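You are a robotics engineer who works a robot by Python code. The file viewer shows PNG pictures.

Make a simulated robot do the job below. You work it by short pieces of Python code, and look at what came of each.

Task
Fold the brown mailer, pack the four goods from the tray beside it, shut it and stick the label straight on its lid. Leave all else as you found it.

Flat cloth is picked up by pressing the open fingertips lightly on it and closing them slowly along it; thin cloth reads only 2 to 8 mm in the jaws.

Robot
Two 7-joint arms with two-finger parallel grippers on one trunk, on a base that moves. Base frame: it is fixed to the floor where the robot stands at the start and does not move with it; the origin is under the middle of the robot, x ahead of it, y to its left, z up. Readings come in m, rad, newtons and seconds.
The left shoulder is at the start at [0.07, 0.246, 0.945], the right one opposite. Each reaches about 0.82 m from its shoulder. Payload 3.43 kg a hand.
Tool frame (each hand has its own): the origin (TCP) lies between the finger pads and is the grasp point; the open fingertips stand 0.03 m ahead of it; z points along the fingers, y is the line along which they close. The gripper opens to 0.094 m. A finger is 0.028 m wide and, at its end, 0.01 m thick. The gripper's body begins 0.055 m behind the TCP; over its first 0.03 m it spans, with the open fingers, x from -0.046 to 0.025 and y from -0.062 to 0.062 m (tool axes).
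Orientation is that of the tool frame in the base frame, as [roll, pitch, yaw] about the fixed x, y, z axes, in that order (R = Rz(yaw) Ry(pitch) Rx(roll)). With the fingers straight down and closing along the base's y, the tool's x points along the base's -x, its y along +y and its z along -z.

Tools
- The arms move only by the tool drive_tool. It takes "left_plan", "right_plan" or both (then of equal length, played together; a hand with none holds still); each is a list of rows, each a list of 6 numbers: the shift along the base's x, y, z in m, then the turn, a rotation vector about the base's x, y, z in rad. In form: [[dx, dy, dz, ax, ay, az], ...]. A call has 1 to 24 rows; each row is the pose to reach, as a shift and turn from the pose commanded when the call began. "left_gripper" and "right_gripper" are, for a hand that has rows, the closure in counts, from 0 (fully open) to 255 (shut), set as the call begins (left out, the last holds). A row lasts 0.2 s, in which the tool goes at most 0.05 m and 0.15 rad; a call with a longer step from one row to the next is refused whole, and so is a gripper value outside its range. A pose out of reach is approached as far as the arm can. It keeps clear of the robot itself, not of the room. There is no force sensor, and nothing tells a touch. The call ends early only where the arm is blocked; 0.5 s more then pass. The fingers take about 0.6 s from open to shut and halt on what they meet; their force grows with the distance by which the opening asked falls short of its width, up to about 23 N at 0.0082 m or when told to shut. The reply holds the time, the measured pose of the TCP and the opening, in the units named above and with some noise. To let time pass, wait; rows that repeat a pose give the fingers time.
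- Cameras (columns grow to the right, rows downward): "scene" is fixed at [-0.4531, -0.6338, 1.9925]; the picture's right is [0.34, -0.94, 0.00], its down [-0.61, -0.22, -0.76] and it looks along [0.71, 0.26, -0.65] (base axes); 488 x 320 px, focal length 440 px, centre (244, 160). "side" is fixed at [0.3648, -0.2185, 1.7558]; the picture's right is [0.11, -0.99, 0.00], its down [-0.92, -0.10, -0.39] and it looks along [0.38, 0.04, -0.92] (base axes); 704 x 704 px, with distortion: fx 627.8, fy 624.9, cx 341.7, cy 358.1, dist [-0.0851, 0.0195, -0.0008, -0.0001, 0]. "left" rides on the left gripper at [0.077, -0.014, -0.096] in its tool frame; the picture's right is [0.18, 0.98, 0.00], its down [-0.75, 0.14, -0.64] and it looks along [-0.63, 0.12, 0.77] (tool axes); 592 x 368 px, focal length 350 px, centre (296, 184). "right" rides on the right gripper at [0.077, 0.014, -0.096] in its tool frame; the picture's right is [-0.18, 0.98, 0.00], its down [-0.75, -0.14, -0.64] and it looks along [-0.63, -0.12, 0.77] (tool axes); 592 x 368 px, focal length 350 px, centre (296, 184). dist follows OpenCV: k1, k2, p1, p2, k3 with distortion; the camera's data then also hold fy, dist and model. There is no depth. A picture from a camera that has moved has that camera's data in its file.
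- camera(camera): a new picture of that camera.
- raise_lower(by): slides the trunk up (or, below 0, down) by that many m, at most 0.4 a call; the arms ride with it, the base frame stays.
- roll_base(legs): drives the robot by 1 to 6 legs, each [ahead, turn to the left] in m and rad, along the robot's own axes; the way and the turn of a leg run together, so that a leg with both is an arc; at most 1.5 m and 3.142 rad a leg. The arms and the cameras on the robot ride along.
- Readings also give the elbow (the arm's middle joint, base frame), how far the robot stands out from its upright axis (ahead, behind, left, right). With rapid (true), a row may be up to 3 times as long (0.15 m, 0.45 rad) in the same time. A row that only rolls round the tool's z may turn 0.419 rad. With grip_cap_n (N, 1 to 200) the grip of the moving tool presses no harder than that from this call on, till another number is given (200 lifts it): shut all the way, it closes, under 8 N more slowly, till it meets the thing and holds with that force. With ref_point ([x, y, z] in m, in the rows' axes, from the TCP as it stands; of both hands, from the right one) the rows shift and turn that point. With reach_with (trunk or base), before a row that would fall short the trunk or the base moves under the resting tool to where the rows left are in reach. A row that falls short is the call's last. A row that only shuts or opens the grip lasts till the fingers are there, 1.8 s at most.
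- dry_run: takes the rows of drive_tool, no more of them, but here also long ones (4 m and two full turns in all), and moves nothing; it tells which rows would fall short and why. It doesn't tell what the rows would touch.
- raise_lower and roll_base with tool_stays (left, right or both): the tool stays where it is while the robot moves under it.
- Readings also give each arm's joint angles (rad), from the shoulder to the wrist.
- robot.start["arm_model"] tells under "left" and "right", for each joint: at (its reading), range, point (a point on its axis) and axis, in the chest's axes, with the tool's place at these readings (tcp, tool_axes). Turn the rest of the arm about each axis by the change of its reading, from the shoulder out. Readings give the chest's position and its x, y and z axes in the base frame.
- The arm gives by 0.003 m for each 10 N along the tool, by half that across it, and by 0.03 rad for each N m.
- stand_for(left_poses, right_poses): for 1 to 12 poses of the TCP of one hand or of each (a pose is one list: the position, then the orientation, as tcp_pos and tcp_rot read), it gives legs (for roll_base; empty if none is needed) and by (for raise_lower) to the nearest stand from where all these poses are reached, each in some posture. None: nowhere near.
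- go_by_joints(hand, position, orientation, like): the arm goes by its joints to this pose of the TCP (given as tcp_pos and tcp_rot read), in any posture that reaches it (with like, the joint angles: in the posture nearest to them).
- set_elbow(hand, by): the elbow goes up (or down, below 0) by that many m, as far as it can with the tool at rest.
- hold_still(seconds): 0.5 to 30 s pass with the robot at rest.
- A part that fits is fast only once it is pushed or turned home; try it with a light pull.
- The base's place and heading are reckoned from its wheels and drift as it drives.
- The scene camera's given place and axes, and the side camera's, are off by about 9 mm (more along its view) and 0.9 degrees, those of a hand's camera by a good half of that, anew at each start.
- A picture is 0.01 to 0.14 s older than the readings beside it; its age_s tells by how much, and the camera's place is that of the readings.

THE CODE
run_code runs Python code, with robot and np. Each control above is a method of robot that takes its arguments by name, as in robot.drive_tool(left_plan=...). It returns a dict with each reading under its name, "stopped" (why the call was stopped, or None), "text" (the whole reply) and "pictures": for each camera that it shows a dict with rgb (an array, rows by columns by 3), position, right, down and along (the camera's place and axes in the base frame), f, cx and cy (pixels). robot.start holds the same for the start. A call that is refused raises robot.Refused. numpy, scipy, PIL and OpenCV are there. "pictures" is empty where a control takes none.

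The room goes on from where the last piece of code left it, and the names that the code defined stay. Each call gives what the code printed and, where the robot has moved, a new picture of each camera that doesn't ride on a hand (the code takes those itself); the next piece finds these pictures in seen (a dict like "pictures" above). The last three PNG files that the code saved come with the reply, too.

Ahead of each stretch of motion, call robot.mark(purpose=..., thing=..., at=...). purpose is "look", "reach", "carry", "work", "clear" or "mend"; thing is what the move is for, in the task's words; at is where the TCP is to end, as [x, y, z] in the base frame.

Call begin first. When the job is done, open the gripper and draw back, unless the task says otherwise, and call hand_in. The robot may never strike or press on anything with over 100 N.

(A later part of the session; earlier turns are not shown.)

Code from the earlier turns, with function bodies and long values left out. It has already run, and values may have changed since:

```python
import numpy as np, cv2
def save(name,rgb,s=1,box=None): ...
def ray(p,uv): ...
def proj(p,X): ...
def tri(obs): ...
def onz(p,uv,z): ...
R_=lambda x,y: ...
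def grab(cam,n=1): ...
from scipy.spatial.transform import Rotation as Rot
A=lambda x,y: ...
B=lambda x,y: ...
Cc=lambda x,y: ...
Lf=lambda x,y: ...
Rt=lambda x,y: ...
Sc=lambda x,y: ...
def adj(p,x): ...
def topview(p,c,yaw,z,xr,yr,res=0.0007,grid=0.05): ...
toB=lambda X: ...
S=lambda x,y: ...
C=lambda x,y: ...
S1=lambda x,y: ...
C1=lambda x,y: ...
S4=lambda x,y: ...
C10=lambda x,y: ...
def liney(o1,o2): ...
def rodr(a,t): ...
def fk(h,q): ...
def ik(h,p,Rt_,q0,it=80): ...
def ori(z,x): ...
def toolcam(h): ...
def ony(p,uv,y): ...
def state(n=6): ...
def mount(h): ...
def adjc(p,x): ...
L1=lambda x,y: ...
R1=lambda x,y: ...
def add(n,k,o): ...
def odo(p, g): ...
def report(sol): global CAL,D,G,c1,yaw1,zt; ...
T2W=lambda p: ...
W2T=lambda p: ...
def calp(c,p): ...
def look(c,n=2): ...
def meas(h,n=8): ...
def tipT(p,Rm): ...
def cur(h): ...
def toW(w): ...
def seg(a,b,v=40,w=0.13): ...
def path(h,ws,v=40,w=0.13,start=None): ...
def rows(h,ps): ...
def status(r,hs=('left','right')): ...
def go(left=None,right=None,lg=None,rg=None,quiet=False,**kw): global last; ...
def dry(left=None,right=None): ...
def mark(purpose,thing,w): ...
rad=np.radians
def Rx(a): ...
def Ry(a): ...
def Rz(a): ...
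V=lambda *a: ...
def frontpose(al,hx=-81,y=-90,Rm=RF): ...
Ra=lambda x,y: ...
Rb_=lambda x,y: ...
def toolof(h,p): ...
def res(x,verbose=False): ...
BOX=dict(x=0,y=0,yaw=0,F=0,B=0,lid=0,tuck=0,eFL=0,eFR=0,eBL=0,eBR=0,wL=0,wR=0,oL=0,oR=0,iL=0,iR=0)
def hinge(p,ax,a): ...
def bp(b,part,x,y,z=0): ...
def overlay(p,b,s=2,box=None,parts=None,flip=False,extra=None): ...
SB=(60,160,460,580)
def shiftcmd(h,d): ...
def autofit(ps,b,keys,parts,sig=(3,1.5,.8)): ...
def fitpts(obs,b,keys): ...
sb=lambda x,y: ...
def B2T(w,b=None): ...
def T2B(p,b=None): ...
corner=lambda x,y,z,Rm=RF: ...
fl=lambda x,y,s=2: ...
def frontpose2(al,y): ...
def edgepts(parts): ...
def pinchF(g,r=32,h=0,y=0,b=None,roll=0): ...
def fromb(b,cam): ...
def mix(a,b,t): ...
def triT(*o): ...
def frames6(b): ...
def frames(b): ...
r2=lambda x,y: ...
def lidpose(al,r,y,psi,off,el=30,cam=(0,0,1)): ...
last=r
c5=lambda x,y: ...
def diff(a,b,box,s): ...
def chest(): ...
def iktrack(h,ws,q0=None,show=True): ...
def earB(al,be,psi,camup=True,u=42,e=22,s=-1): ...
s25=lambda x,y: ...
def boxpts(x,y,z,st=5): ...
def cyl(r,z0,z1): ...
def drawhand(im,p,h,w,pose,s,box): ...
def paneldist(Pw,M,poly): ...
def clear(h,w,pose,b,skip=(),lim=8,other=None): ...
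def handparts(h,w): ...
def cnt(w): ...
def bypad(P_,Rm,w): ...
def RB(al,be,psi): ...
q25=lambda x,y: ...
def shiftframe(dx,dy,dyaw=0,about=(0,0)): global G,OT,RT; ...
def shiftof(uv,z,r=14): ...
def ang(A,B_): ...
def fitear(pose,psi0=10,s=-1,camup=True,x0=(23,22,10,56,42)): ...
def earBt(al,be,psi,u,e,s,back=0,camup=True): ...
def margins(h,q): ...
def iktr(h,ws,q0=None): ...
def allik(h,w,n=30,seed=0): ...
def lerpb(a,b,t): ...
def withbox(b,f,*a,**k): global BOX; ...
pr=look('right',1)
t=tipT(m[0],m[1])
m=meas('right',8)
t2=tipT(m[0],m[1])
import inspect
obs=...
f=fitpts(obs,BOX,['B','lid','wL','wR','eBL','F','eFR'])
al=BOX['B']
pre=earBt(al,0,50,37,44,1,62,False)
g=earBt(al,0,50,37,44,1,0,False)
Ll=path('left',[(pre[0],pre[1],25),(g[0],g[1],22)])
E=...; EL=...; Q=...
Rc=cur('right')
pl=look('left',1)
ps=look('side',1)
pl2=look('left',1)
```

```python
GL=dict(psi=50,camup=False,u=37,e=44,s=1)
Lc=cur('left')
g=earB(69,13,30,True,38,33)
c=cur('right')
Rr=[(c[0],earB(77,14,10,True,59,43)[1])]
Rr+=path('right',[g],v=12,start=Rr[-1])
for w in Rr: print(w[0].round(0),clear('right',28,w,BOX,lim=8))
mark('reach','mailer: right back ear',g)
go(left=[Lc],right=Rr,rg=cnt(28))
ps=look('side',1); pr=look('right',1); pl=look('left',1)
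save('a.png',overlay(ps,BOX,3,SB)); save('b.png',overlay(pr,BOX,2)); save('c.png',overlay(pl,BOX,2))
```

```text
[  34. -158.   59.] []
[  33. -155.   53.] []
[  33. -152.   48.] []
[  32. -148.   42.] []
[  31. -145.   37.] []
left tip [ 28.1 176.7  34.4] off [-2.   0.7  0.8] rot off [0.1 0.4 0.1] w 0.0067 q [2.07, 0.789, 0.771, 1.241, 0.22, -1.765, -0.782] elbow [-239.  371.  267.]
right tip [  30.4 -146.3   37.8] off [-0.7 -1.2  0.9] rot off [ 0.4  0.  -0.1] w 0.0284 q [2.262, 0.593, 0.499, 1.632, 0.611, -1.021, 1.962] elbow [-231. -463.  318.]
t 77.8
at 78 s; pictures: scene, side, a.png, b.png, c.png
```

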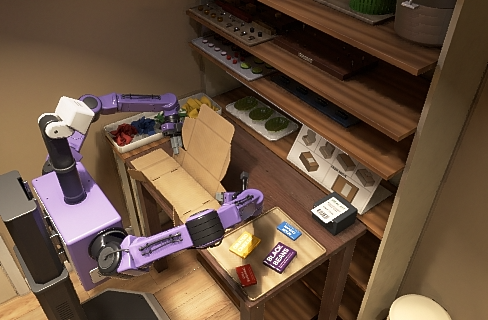

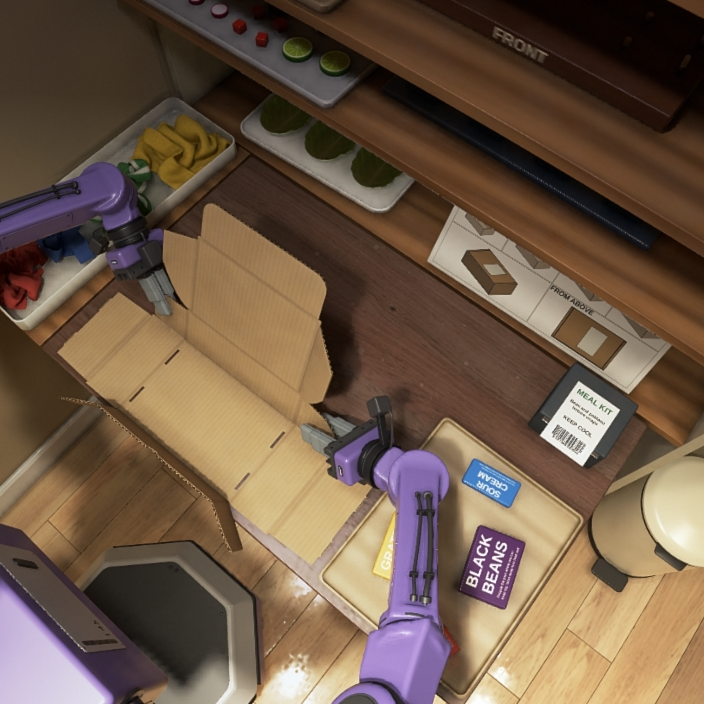

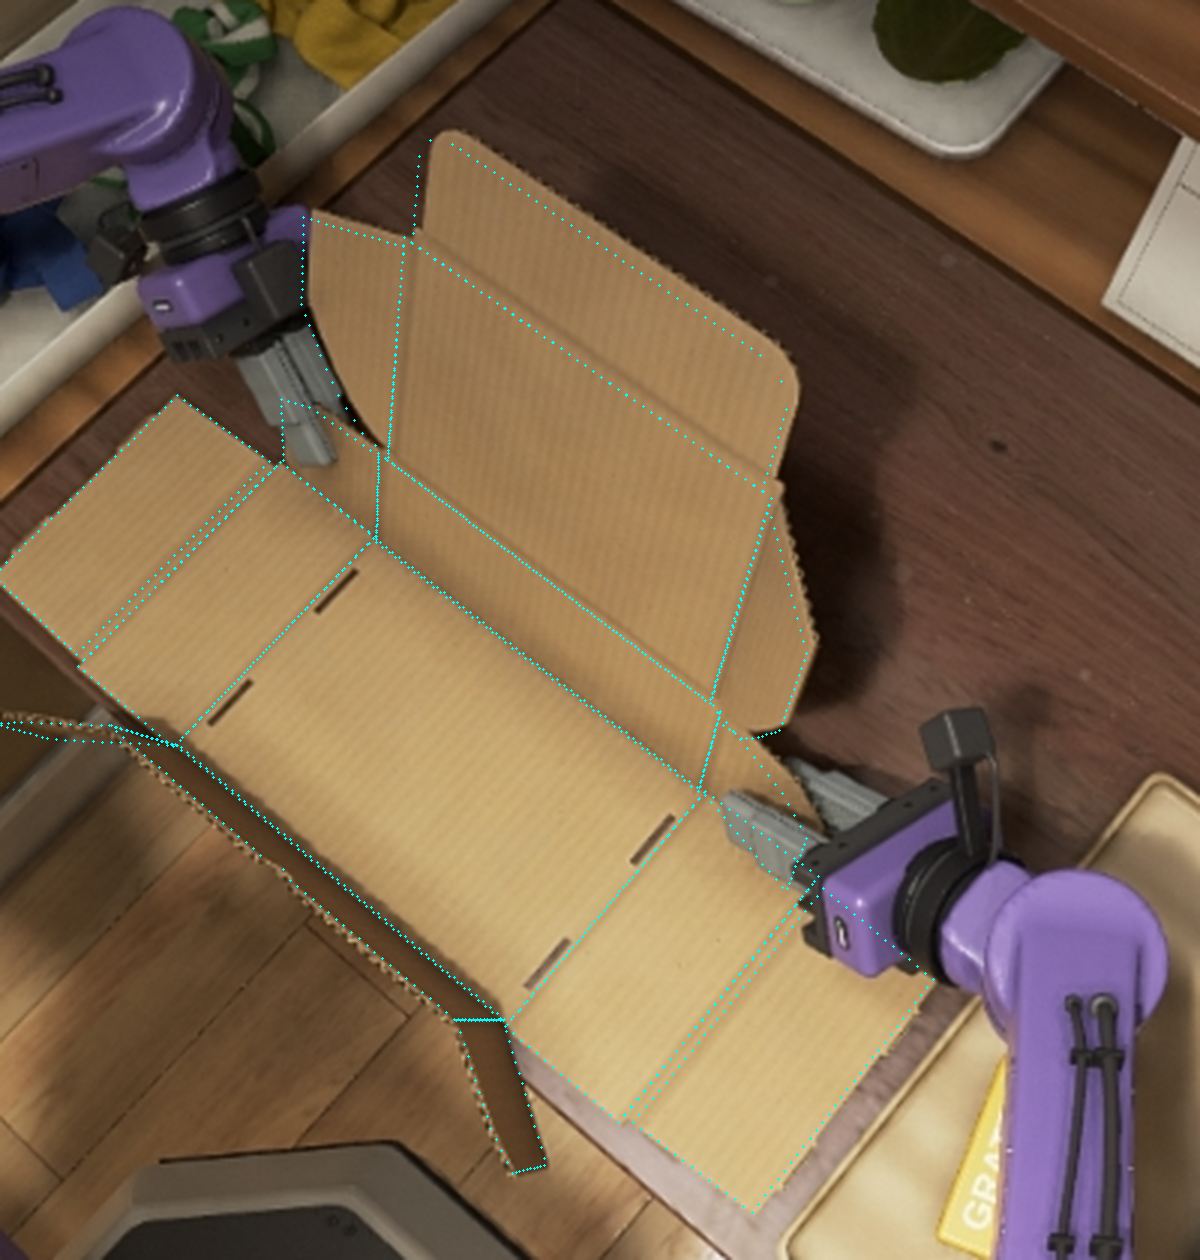

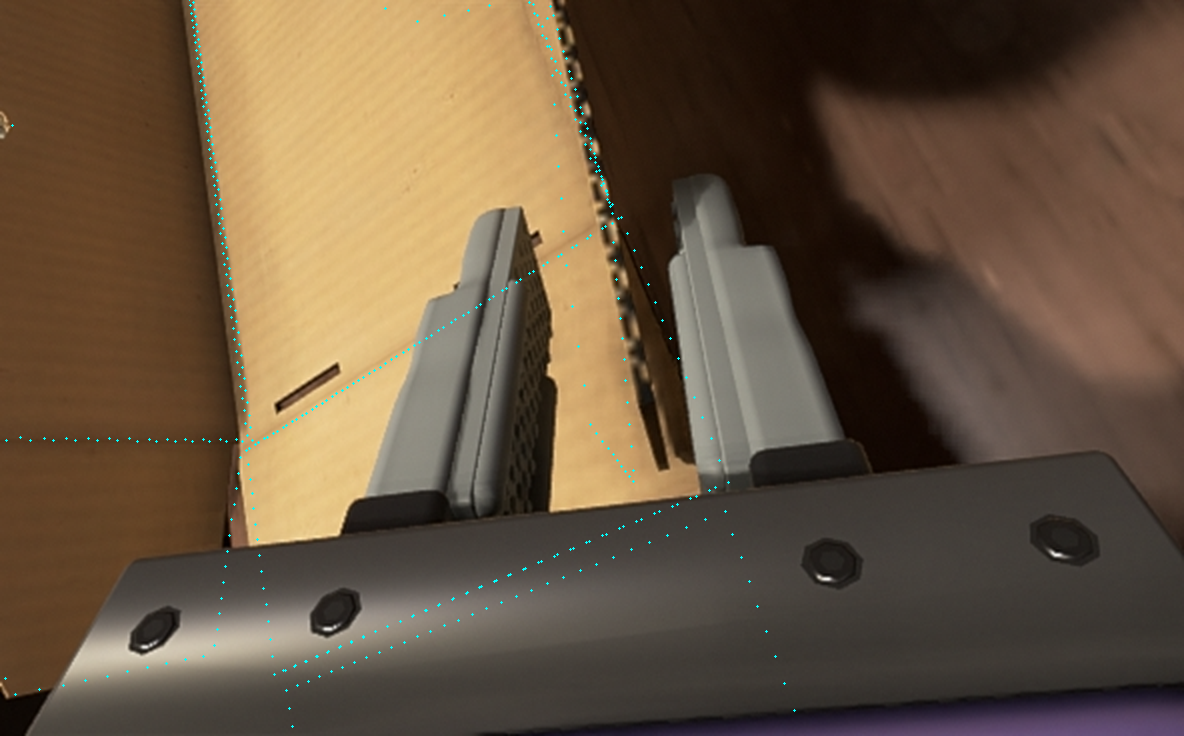

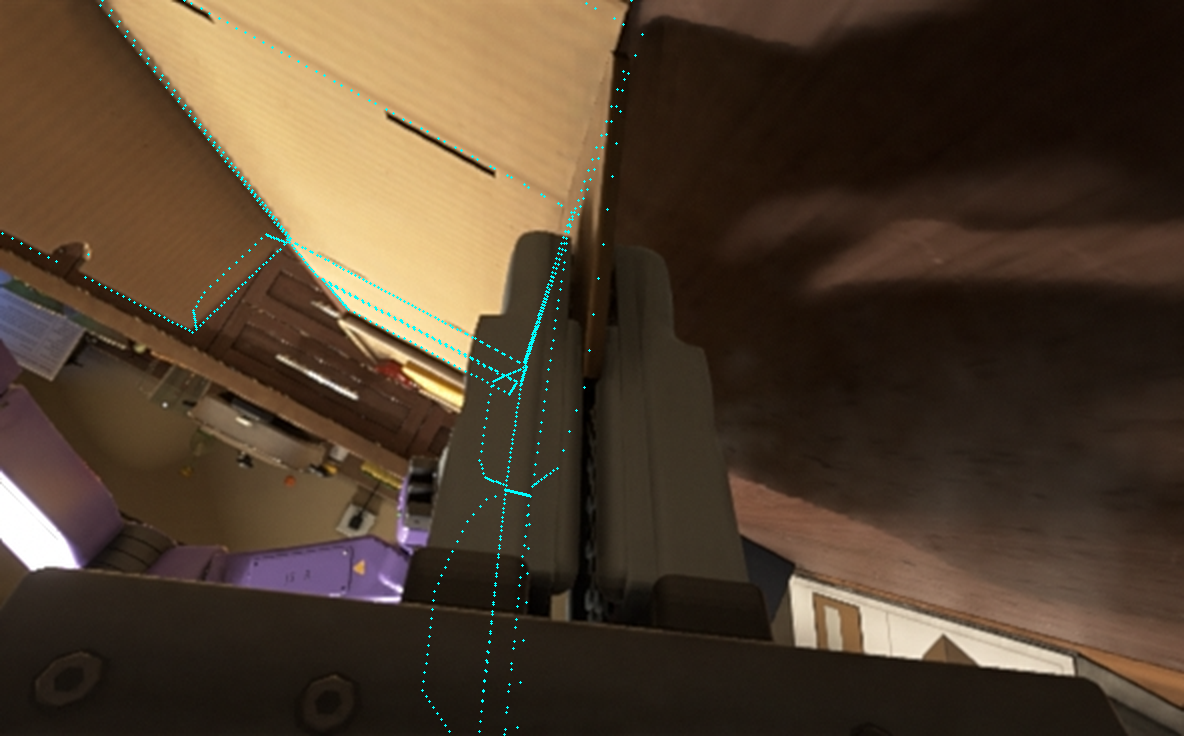

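```python
obs=[(ps,sb(316,612),'base',(27,119.7)),(ps,sb(354,573),'base',(60,119.7)),(ps,sb(210,722),'base',(-60,119.7)),(ps,sb(250,684),'base',(-27,119.7)),
(ps,sb(634,862),'base',(27,-119.7)),(ps,sb(672,818),'base',(60,-119.7)),(ps,sb(528,987),'base',(-60,-119.7)),(ps,sb(568,941),'base',(-27,-119.7)),
(pl,r2(387,114),'base',(27,119.7)),(pl,r2(494,173),'base',(60,119.7)),(pr,r2(277,409),'base',(-60,-119.7)),(pr,r2(339,367),'base',(-27,-119.7)),(pr,r2(541,237),'base',(60,-119.7))]
f=fitpts(obs,BOX,['x','y','yaw']);print(f);BOX.update(f)
obs=[(ps,sb(313,210),'wL',(288,183)),(ps,sb(414,232),'lid',(319,115.5)),(ps,sb(783,484),'lid',(319,-115.5)),(ps,sb(818,644),'wR',(288,-183)),(pr,r2(664,469),'eBR',(88.5,-200.3)),(pr,r2(641,385),'eBR',(141.6,-200.3))]
f=fitpts(obs,BOX,['B','wR','eBR']);print(f);BOX.update(f)
def earco(h,s,b=None):
    "measured tip of hand h in the frame of its ear: u, e, normal; and the hand's angles"
    b=b or BOX;m=meas(h,8);p,Rm=tipT(m[0],m[1]);F_=np.linalg.inv(frames(b)['eBL' if s>0 else 'eBR']);q=(F_@np.r_[p,1])[:3];c_=(F_@np.r_[cur(h)[0],1])[:3]
    return 'meas u,e,n',V(q[0]-81,s*q[1]-122.5,q[2]+1.2).round(1),'cmd',V(c_[0]-81,s*c_[1]-122.5,c_[2]+1.2).round(1)
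print(earco('right',-1),earco('left',1))
save('b.png',overlay(pr,BOX,2))
```

```text
res [-2.   0.6 -1.6 -0.2 -2.2  1.4 -1.9 -0.3 -2.3  0.3 -2.  -0.5 -2.3  0.4 -2.  -0.3  0.5  1.6  0.2  0.9  1.7  0.3  2.   1.   1.5  1. ]
{'x': -62.98, 'y': 9.2, 'yaw': 1.53}
res [-0.4  0.5  0.2 -1.  -0.6  0.2 -0.3 -2.3 -1.6  0.4  2.9  8.4]
{'B': 67.18, 'wR': 32.28, 'eBR': 7.62}
('meas u,e,n', array([39. , 35.9,  2.3]), 'cmd', array([38.6, 34.9,  2. ])) ('meas u,e,n', array([38.4, 43.5, -1.6]), 'cmd', array([38.5, 41.8, -1.3]))
at 78 s; pictures: b.png
```

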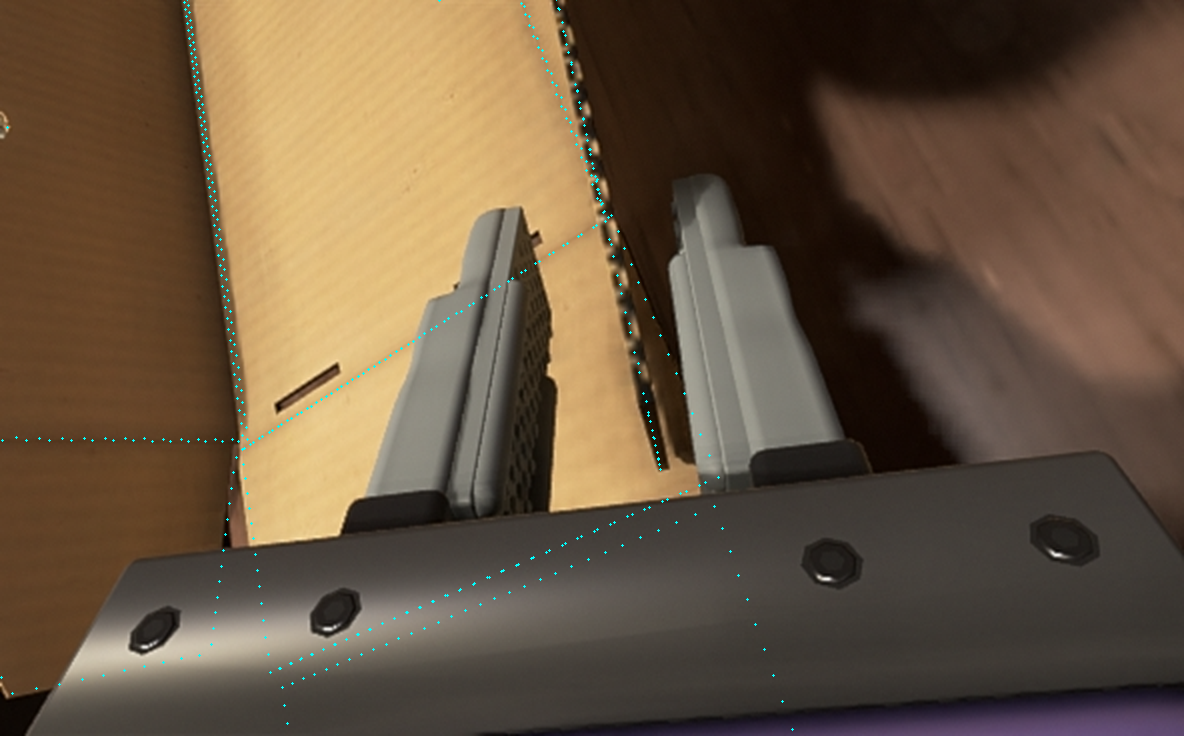

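```python
obs=[(pl,r2(387,114),'base',(27,119.7)),(pl,r2(494,173),'base',(60,119.7)),(pl,r2(212,18),'base',(-27,119.7)),(pr,r2(277,409),'base',(-60,-119.7)),(pr,r2(339,367),'base',(-27,-119.7)),(pr,r2(541,237),'base',(60,-119.7))]
f=fitpts(obs,BOX,['x','y','yaw']);print(f);BOX.update(f)
print(earco('right',-1),earco('left',1))
print(fitear(cur('left'),s=1,camup=False,x0=(70,0,50,37,44)),fitear(cur('right'),x0=(69,13,30,38,33)))
```

```text
res [ 0.4  0.7  0.3  0.3 -1.7 -0.1  0.5 -0.8  0.7  0.1 -0.2  0.7]
{'x': -63.46, 'y': 10.27, 'yaw': 1.27}
('meas u,e,n', array([39.4, 36.4,  1.1]), 'cmd', array([39.1, 35.4,  0.8])) ('meas u,e,n', array([38.3, 42.9, -1.3]), 'cmd', array([38.4, 41.2, -1. ]))
(array([69.3, -1.3, 50. , 38.3, 41.2]), array([-1.8,  0. ,  0.7, -0.5,  1.2, -1.2])) (array([67.6, 11.9, 29.7, 39.1, 35.3]), array([-1.9,  0.4,  0.8,  0.7,  1.4,  1. ]))
at 78 s; pictures: none, as the robot has not moved
```

```python
def eL(al,be,b=None): return withbox(b or BOX,earB,al,be,50,False,38.4,42,1)
def eR(al,be,b=None): return withbox(b or BOX,earB,al,be,30,True,39,36,-1)
B0=dict(BOX);B1={**BOX,'x':-40,'y':9,'yaw':0.0}
Lc=cur('left')
mark('work','mailer: fold right back ear',eR(69,140,B1))
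go(left=[Lc],right=[eR(68.5,10)]*3,rg=255,quiet=True);print(last['right_width'])
Ll=[];Rr=[]
for i,be in enumerate(np.linspace(10,100,12)[1:]):
    t=min(1,(i+1)/8);b=lerpb(B0,B1,t);Ll.append(eL(69.5,-1+41*t,b));Rr.append(eR(69,be,b))
go(left=Ll,right=Rr)
BOX.update(B1);BOX.update(B=68,eBL=40,eBR=100)
ps=look('side',1); pr=look('right',1); pl=look('left',1)
save('a.png',overlay(ps,BOX,3,SB)); save('b.png',overlay(pr,BOX,2)); save('c.png',overlay(pl,BOX,2))
```

```text
0.0067
left tip [ 28.9 166.2  44.3] off [-0.3  2.5  0.1] rot off [-0.1  0.1 -0.3] w 0.0067 q [2.48, 0.853, 0.506, 1.702, -0.229, -1.129, -0.258] elbow [-298.  389.  324.]
right tip [  21.1 -106.9   49.1] off [-0.8  0.4  1.2] rot off [-0.  -0.1  0.3] w 0.0067 q [2.723, -0.136, 0.646, 1.943, 1.691, 0.796, 1.522] elbow [-299. -254.  432.]
t 82.9
at 83 s; pictures: scene, side, a.png, b.png, c.png
```

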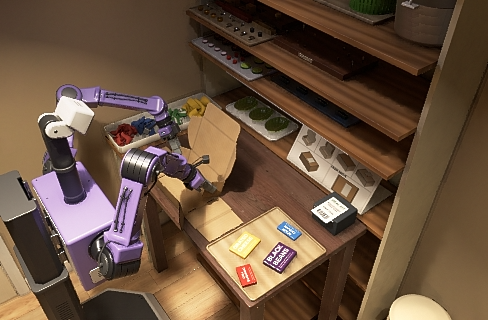

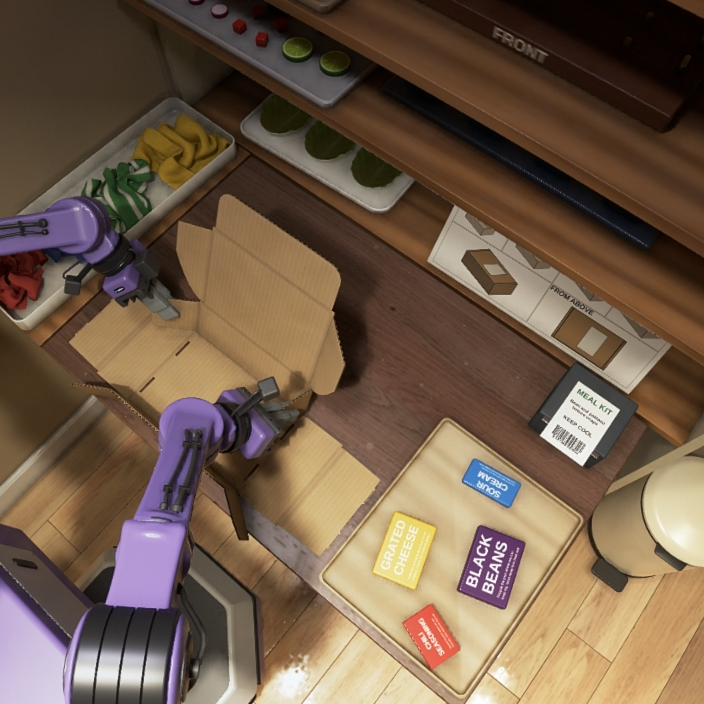

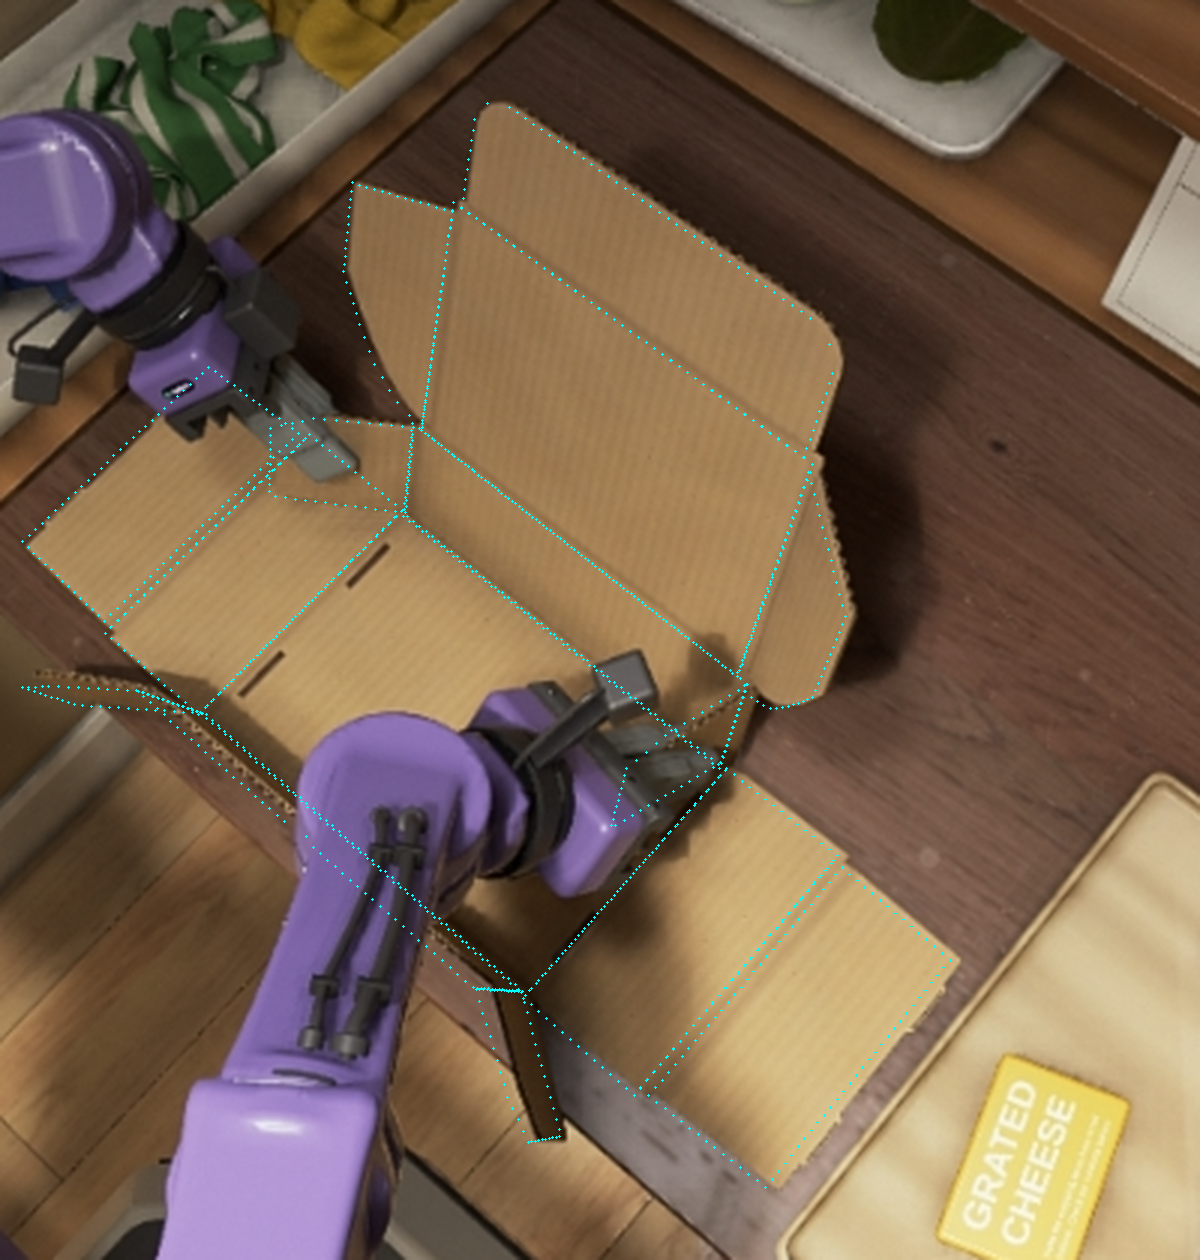

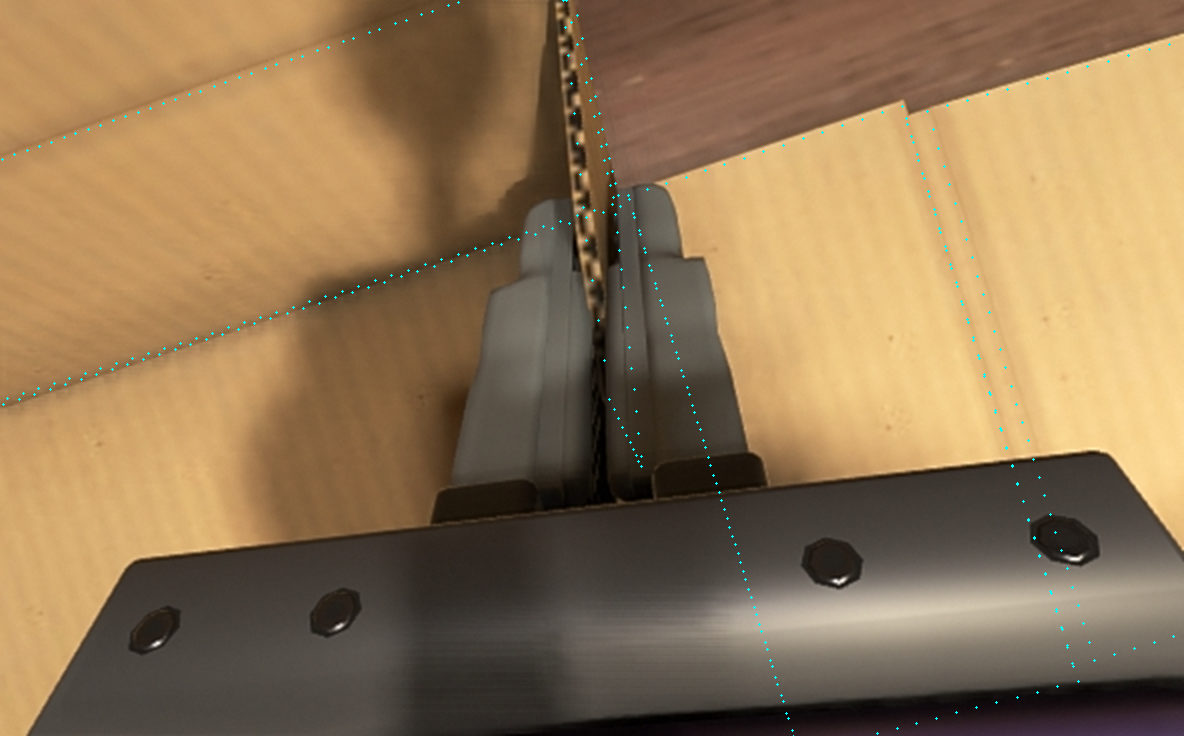

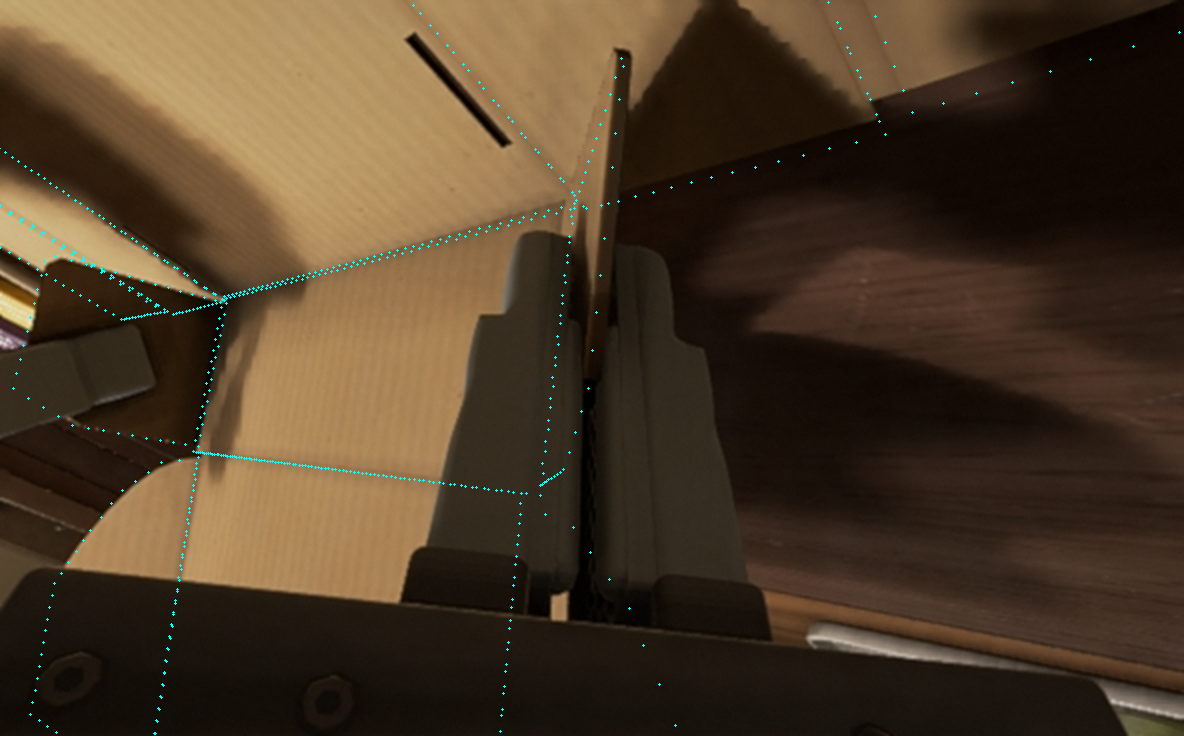

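```python
obs=[(ps,sb(498,993),'F',(-160,-122.5)),(ps,sb(540,1141),'eFR',(-142,-200.3)),(ps,sb(565,1139),'eFR',(-89,-200.3)),(ps,sb(35,671),'eFL',(-142,200.3))]
f=fitpts(obs,BOX,['F','eFR','eFL']);print(f);BOX.update(f)
Rr=[eR(69,be) for be in (108,116,124,132,139,143)]
for w,be in zip(Rr,(108,116,124,132,139,143)): print(be,clear('right',7,w,{**BOX,'eBR':be},skip=('eBR',),lim=12,other=('left',7,cur('left'))))
dry(right=Rr)
def earF(al,be,psi,u,e,s=-1,camout=False,b=None):
    "pinch on a front ear; psi 90 = from above; camout: camera toward the ear's free end"
    U=V(-np.cos(rad(al)),0,np.sin(rad(al)));N=V(np.sin(rad(al)),0,np.cos(rad(al)));E=np.cos(rad(be))*V(0,s,0)+np.sin(rad(be))*N
    b_=np.cos(rad(psi))*E+np.sin(rad(psi))*U;c_=np.sin(rad(psi))*E-np.cos(rad(psi))*U
    return B2T((V(-81.5,s*122.5,-1.2)+u*U+e*E,fromb(b_,c_ if camout else -c_)),b)
for camout in(False,True):
    ws=[eR(69,be) for be in(100,85)]+path('right',[earF(83,-33,90,110,42,camout=camout)],start=eR(69,85))+[earF(83,be,90,40,42,camout=camout) for be in range(-33,146,11)]
    E,Q,EL,WR=iktr('right',ws);print(camout,E.max(),len(ws))
    for i in list(range(0,len(ws),3)): print(Q[i].round(2),EL[i].round(0),WR[i].round(0))
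```

```text
res [-6.2 -4.1 -1.  -2.  -0.3 -1.7 -2.5 -0.8]
{'F': 80.45, 'eFR': -31.25, 'eFL': -28.52}
108 []
116 []
124 []
132 []
139 ['f-/B 9']
143 ['f-/B 6']
every row is in reach
False 0.029052832672074994 28
[ 2.72 -0.14  0.64  1.94  1.69  0.8   1.53] [-300. -254.  432.] [-114.  -74.  218.]
[2.78 0.2  0.64 2.15 1.76 0.63 1.03] [-313. -353.  442.] [-133. -147.  247.]
[2.8  0.4  0.75 2.2  1.93 0.92 0.41] [-324. -405.  434.] [-155. -156.  285.]
[ 2.83  0.48  0.85  2.22  2.03  1.22 -0.06] [-336. -425.  431.] [-177. -153.  315.]
[ 2.7   0.43  0.8   2.27  1.95  1.12 -0.24] [-301. -414.  419.] [-169. -152.  255.]
[ 2.62  0.46  0.82  2.19  1.88  1.18 -0.86] [-286. -422.  406.] [-145. -155.  258.]
[ 2.54  0.44  0.87  2.1   1.83  1.24 -1.46] [-268. -416.  395.] [-124. -144.  260.]
[ 2.47  0.4   0.93  2.02  1.81  1.28 -2.03] [-251. -402.  387.] [-113. -123.  262.]
[ 2.42  0.35  0.99  1.97  1.78  1.31 -2.57] [-239. -387.  382.] [-114.  -99.  262.]
[ 2.19  0.44  1.23  1.99  1.45  1.52 -2.98] [-241. -383.  385.] [-127.  -92.  262.]
True 0.00027837448523344773 37
[ 2.72 -0.14  0.64  1.94  1.69  0.8   1.53] [-300. -254.  432.] [-114.  -74.  218.]
[2.78 0.03 0.62 2.1  1.65 0.63 1.67] [-314. -303.  445.] [-131. -122.  230.]
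[2.83 0.05 0.68 2.11 1.82 0.79 1.84] [-327. -307.  451.] [-146. -109.  249.]
[2.87 0.07 0.72 2.11 1.97 0.93 2.02] [-338. -314.  456.] [-155. -103.  269.]
[2.91 0.11 0.73 2.12 2.11 1.04 2.21] [-351. -325.  460.] [-162. -107.  288.]
[2.96 0.18 0.73 2.14 2.23 1.11 2.43] [-364. -344.  462.] [-169. -119.  305.]
[2.96 0.33 0.76 2.2  2.24 1.2  2.74] [-365. -385.  455.] [-180. -140.  320.]
[2.82 0.31 0.7  2.26 2.17 0.98 2.81] [-327. -381.  443.] [-169. -152.  255.]
[2.72 0.37 0.73 2.19 2.04 1.07 2.22] [-304. -398.  427.] [-145. -155.  258.]
[2.62 0.38 0.79 2.1  1.96 1.15 1.64] [-282. -398.  413.] [-124. -144.  260.]
[2.54 0.35 0.87 2.02 1.91 1.21 1.09] [-262. -389.  401.] [-113. -123.  262.]
[2.47 0.31 0.94 1.97 1.86 1.25 0.56] [-248. -377.  393.] [-114.  -99.  262.]
[2.43 0.29 1.01 1.98 1.82 1.28 0.05] [-240. -369.  389.] [-128.  -80.  260.]
at 83 s; pictures: scene, side
```

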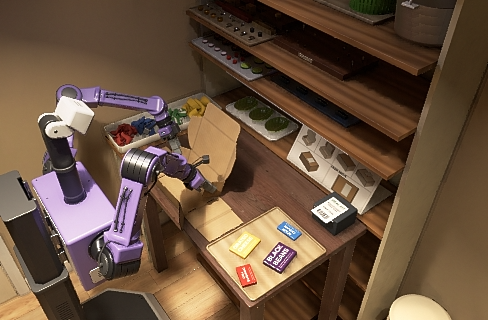

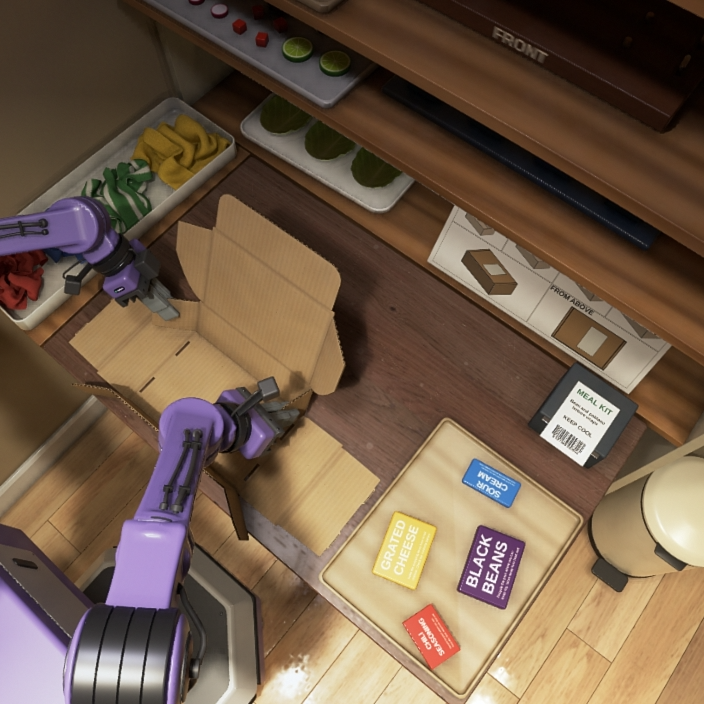

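```python
Lc=cur('left')
go(left=[Lc],right=Rr)
BOX.update(eBR=143)
ps=look('side',1); pr=look('right',1); pl=look('left',1)
save('a.png',overlay(ps,BOX,3,SB)); save('b.png',overlay(pr,BOX,2)); save('c.png',overlay(pl,BOX,2))
```

```text
left tip [ 28.9 164.2  44.2] off [-0.2  0.5 -0. ] rot off [-0.3 -0.2 -0.3] w 0.0067 q [2.484, 0.857, 0.508, 1.703, -0.229, -1.126, -0.262] elbow [-297.  392.  322.]
right tip [ 32.8 -83.8  43.7] off [-2.   1.   0.7] rot off [-0.2  0.4  0.5] w 0.0068 q [2.025, -0.25, 1.014, 1.162, 0.834, 2.292, 1.108] elbow [-185. -214.  287.]
t 85.9
at 86 s; pictures: scene, side, a.png, b.png, c.png
```

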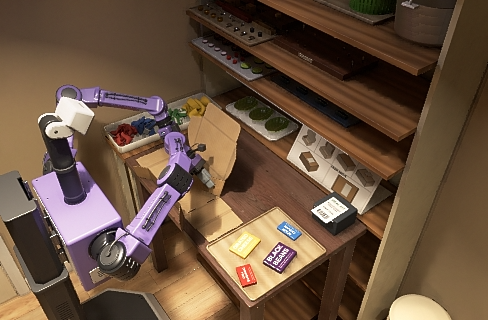

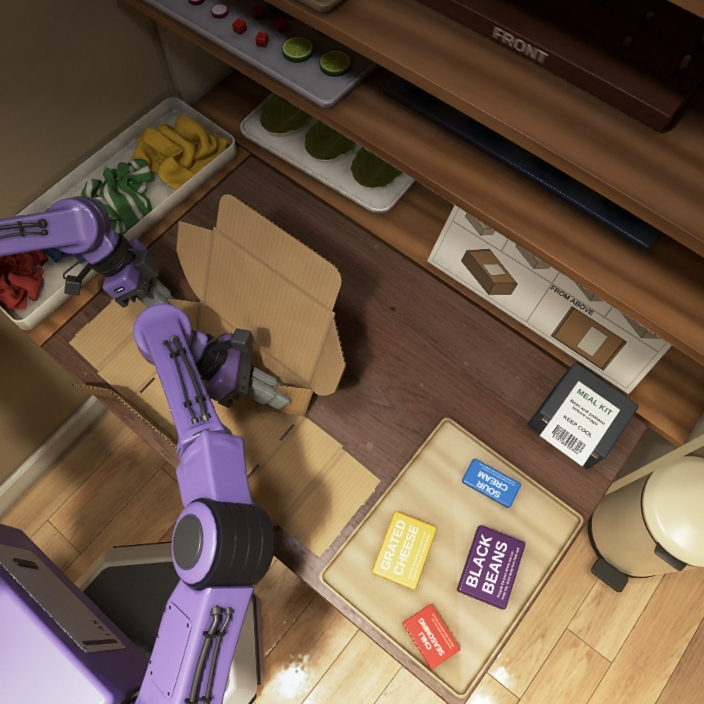

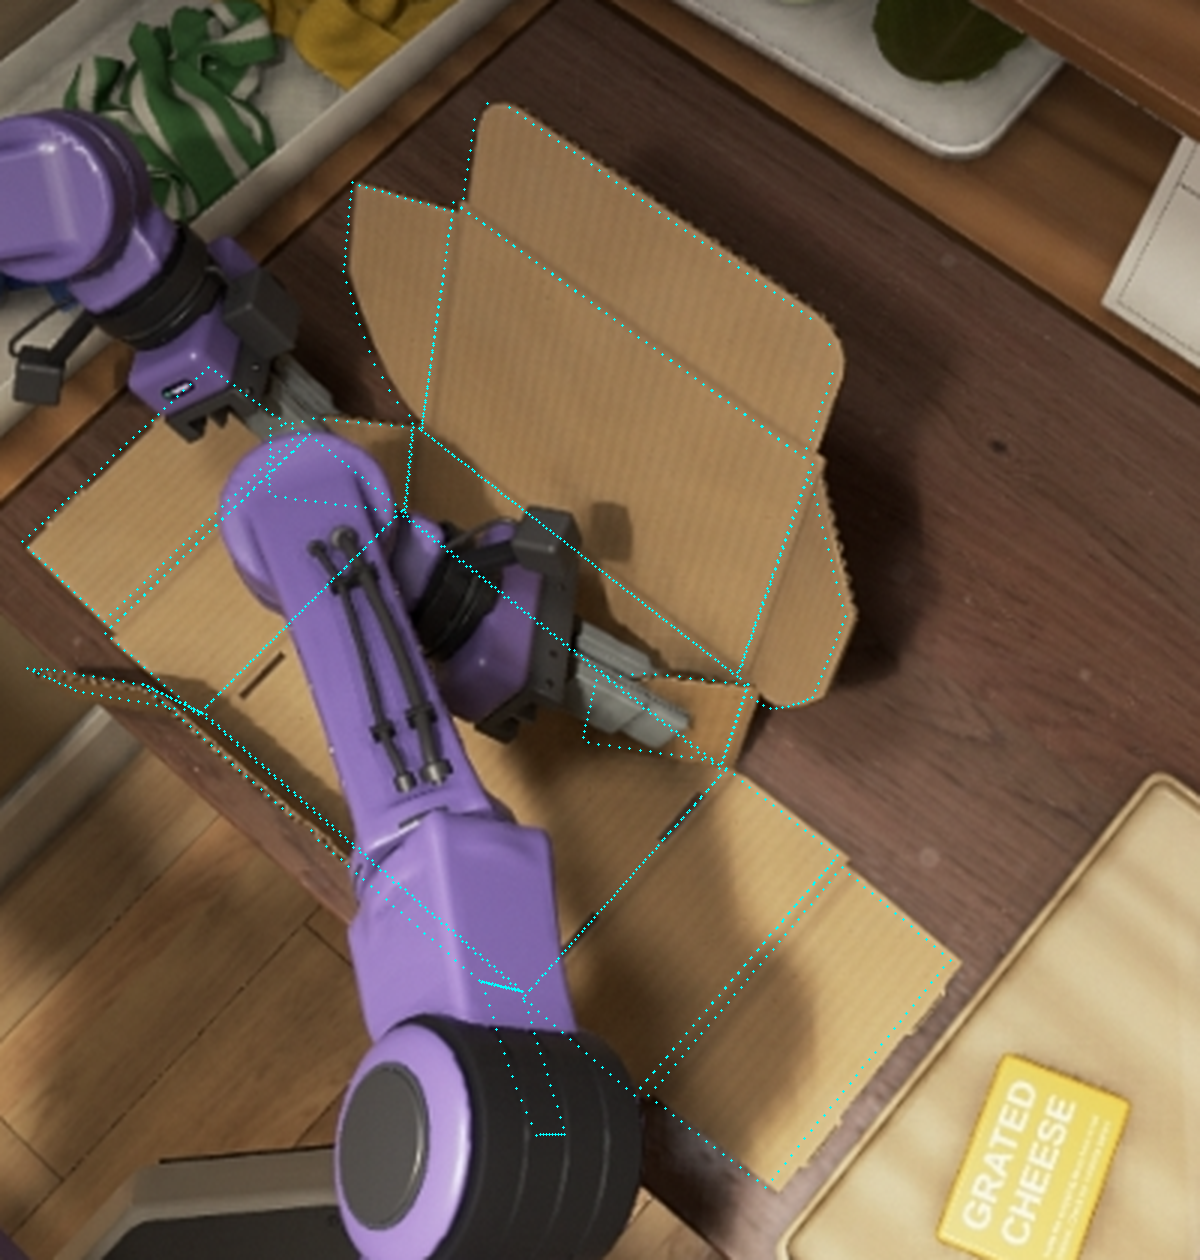

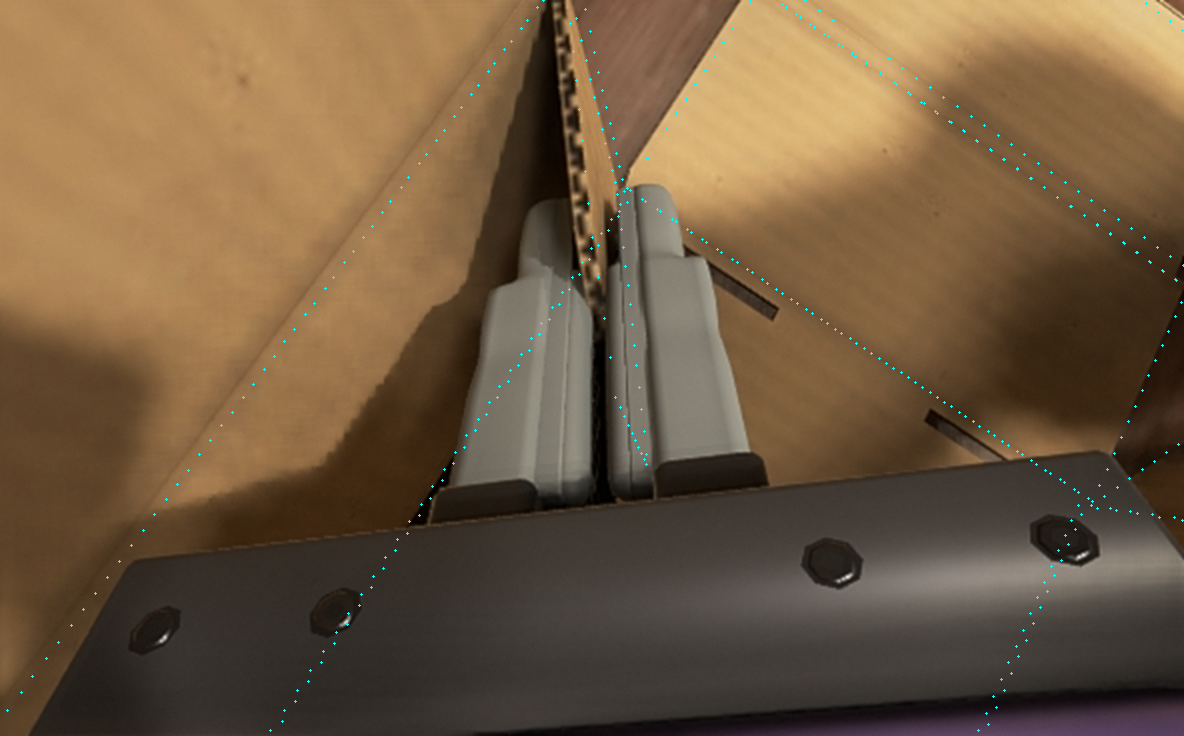

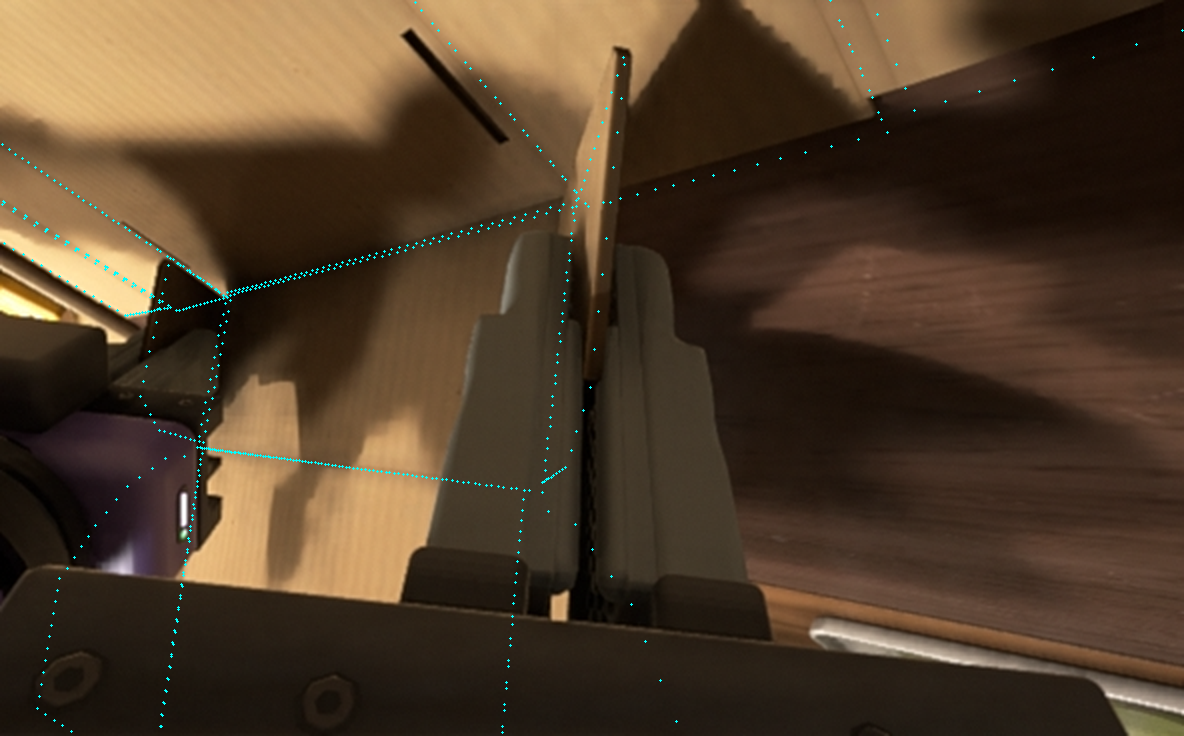

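```python
Lc=cur('left')
R1=[eR(69,be) for be in (136,128,120,112)]
R2=[eR(69,be) for be in (104,96,88,81)]
w=R2[-1];out=(w[0]-58*w[1][:,2],w[1])
pre=earF(81,-31,90,108,42)
mid=(V(-100,-135,125),Rot.from_matrix([out[1],pre[1]]).mean(weights=[.5,.5]).as_matrix())
R2+=path('right',[(out[0],out[1],25),mid,pre],start=w,w=0.14)
for w in R2: print(w[0].round(0),clear('right',32,w,{**BOX,'eBR':68},skip=(),lim=8))
mark('clear','mailer: right back ear',out)
go(left=[Lc],right=R1,quiet=True)
go(left=[Lc],right=R2[:7],rg=cnt(32),quiet=True)
mark('reach','mailer: right front ear',earF(81,-31,90,40,42))
go(left=[Lc],right=R2[7:])
BOX.update(eBR=68)
ps=look('side',1); pr=look('right',1); pl=look('left',1)
save('a.png',overlay(ps,BOX,3,SB)); save('b.png',overlay(pr,BOX,2)); save('c.png',overlay(pl,BOX,2))
```

```text
[  22. -105.   48.] ['f+/eBR 0']
[  22. -110.   48.] ['f+/eBR 0']
[  21. -115.   48.] ['f+/eBR 0']
[  22. -119.   48.] ['f+/eBR 0']
[  10. -122.   63.] ['f+/eBR 0']
[  -2. -124.   78.] ['f+/eBR 0']
[ -14. -127.   93.] []
[ -36. -129.  101.] []
[ -57. -131.  109.] []
[ -79. -133.  117.] []
[-100. -135.  125.] []
[-115. -139.  119.] []
[-130. -142.  114.] []
[-145. -146.  108.] []
[-160. -150.  102.] []
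left tip [ 30.4 164.9  44.8] off [1.2 1.3 0.6] rot off [-0.1  0.2 -0.3] w 0.0067 q [2.484, 0.853, 0.506, 1.7, -0.225, -1.134, -0.257] elbow [-298.  388.  322.]
right tip [-160.1 -150.1  100.6] off [-0.4 -0.6 -1.5] rot off [ 0.4 -0.1 -0. ] w 0.0316 q [2.225, 0.731, 1.443, 2.258, 1.421, 1.808, -0.098] elbow [-247. -486.  322.]
t 92.1
at 92 s; pictures: scene, side, a.png, b.png, c.png
```

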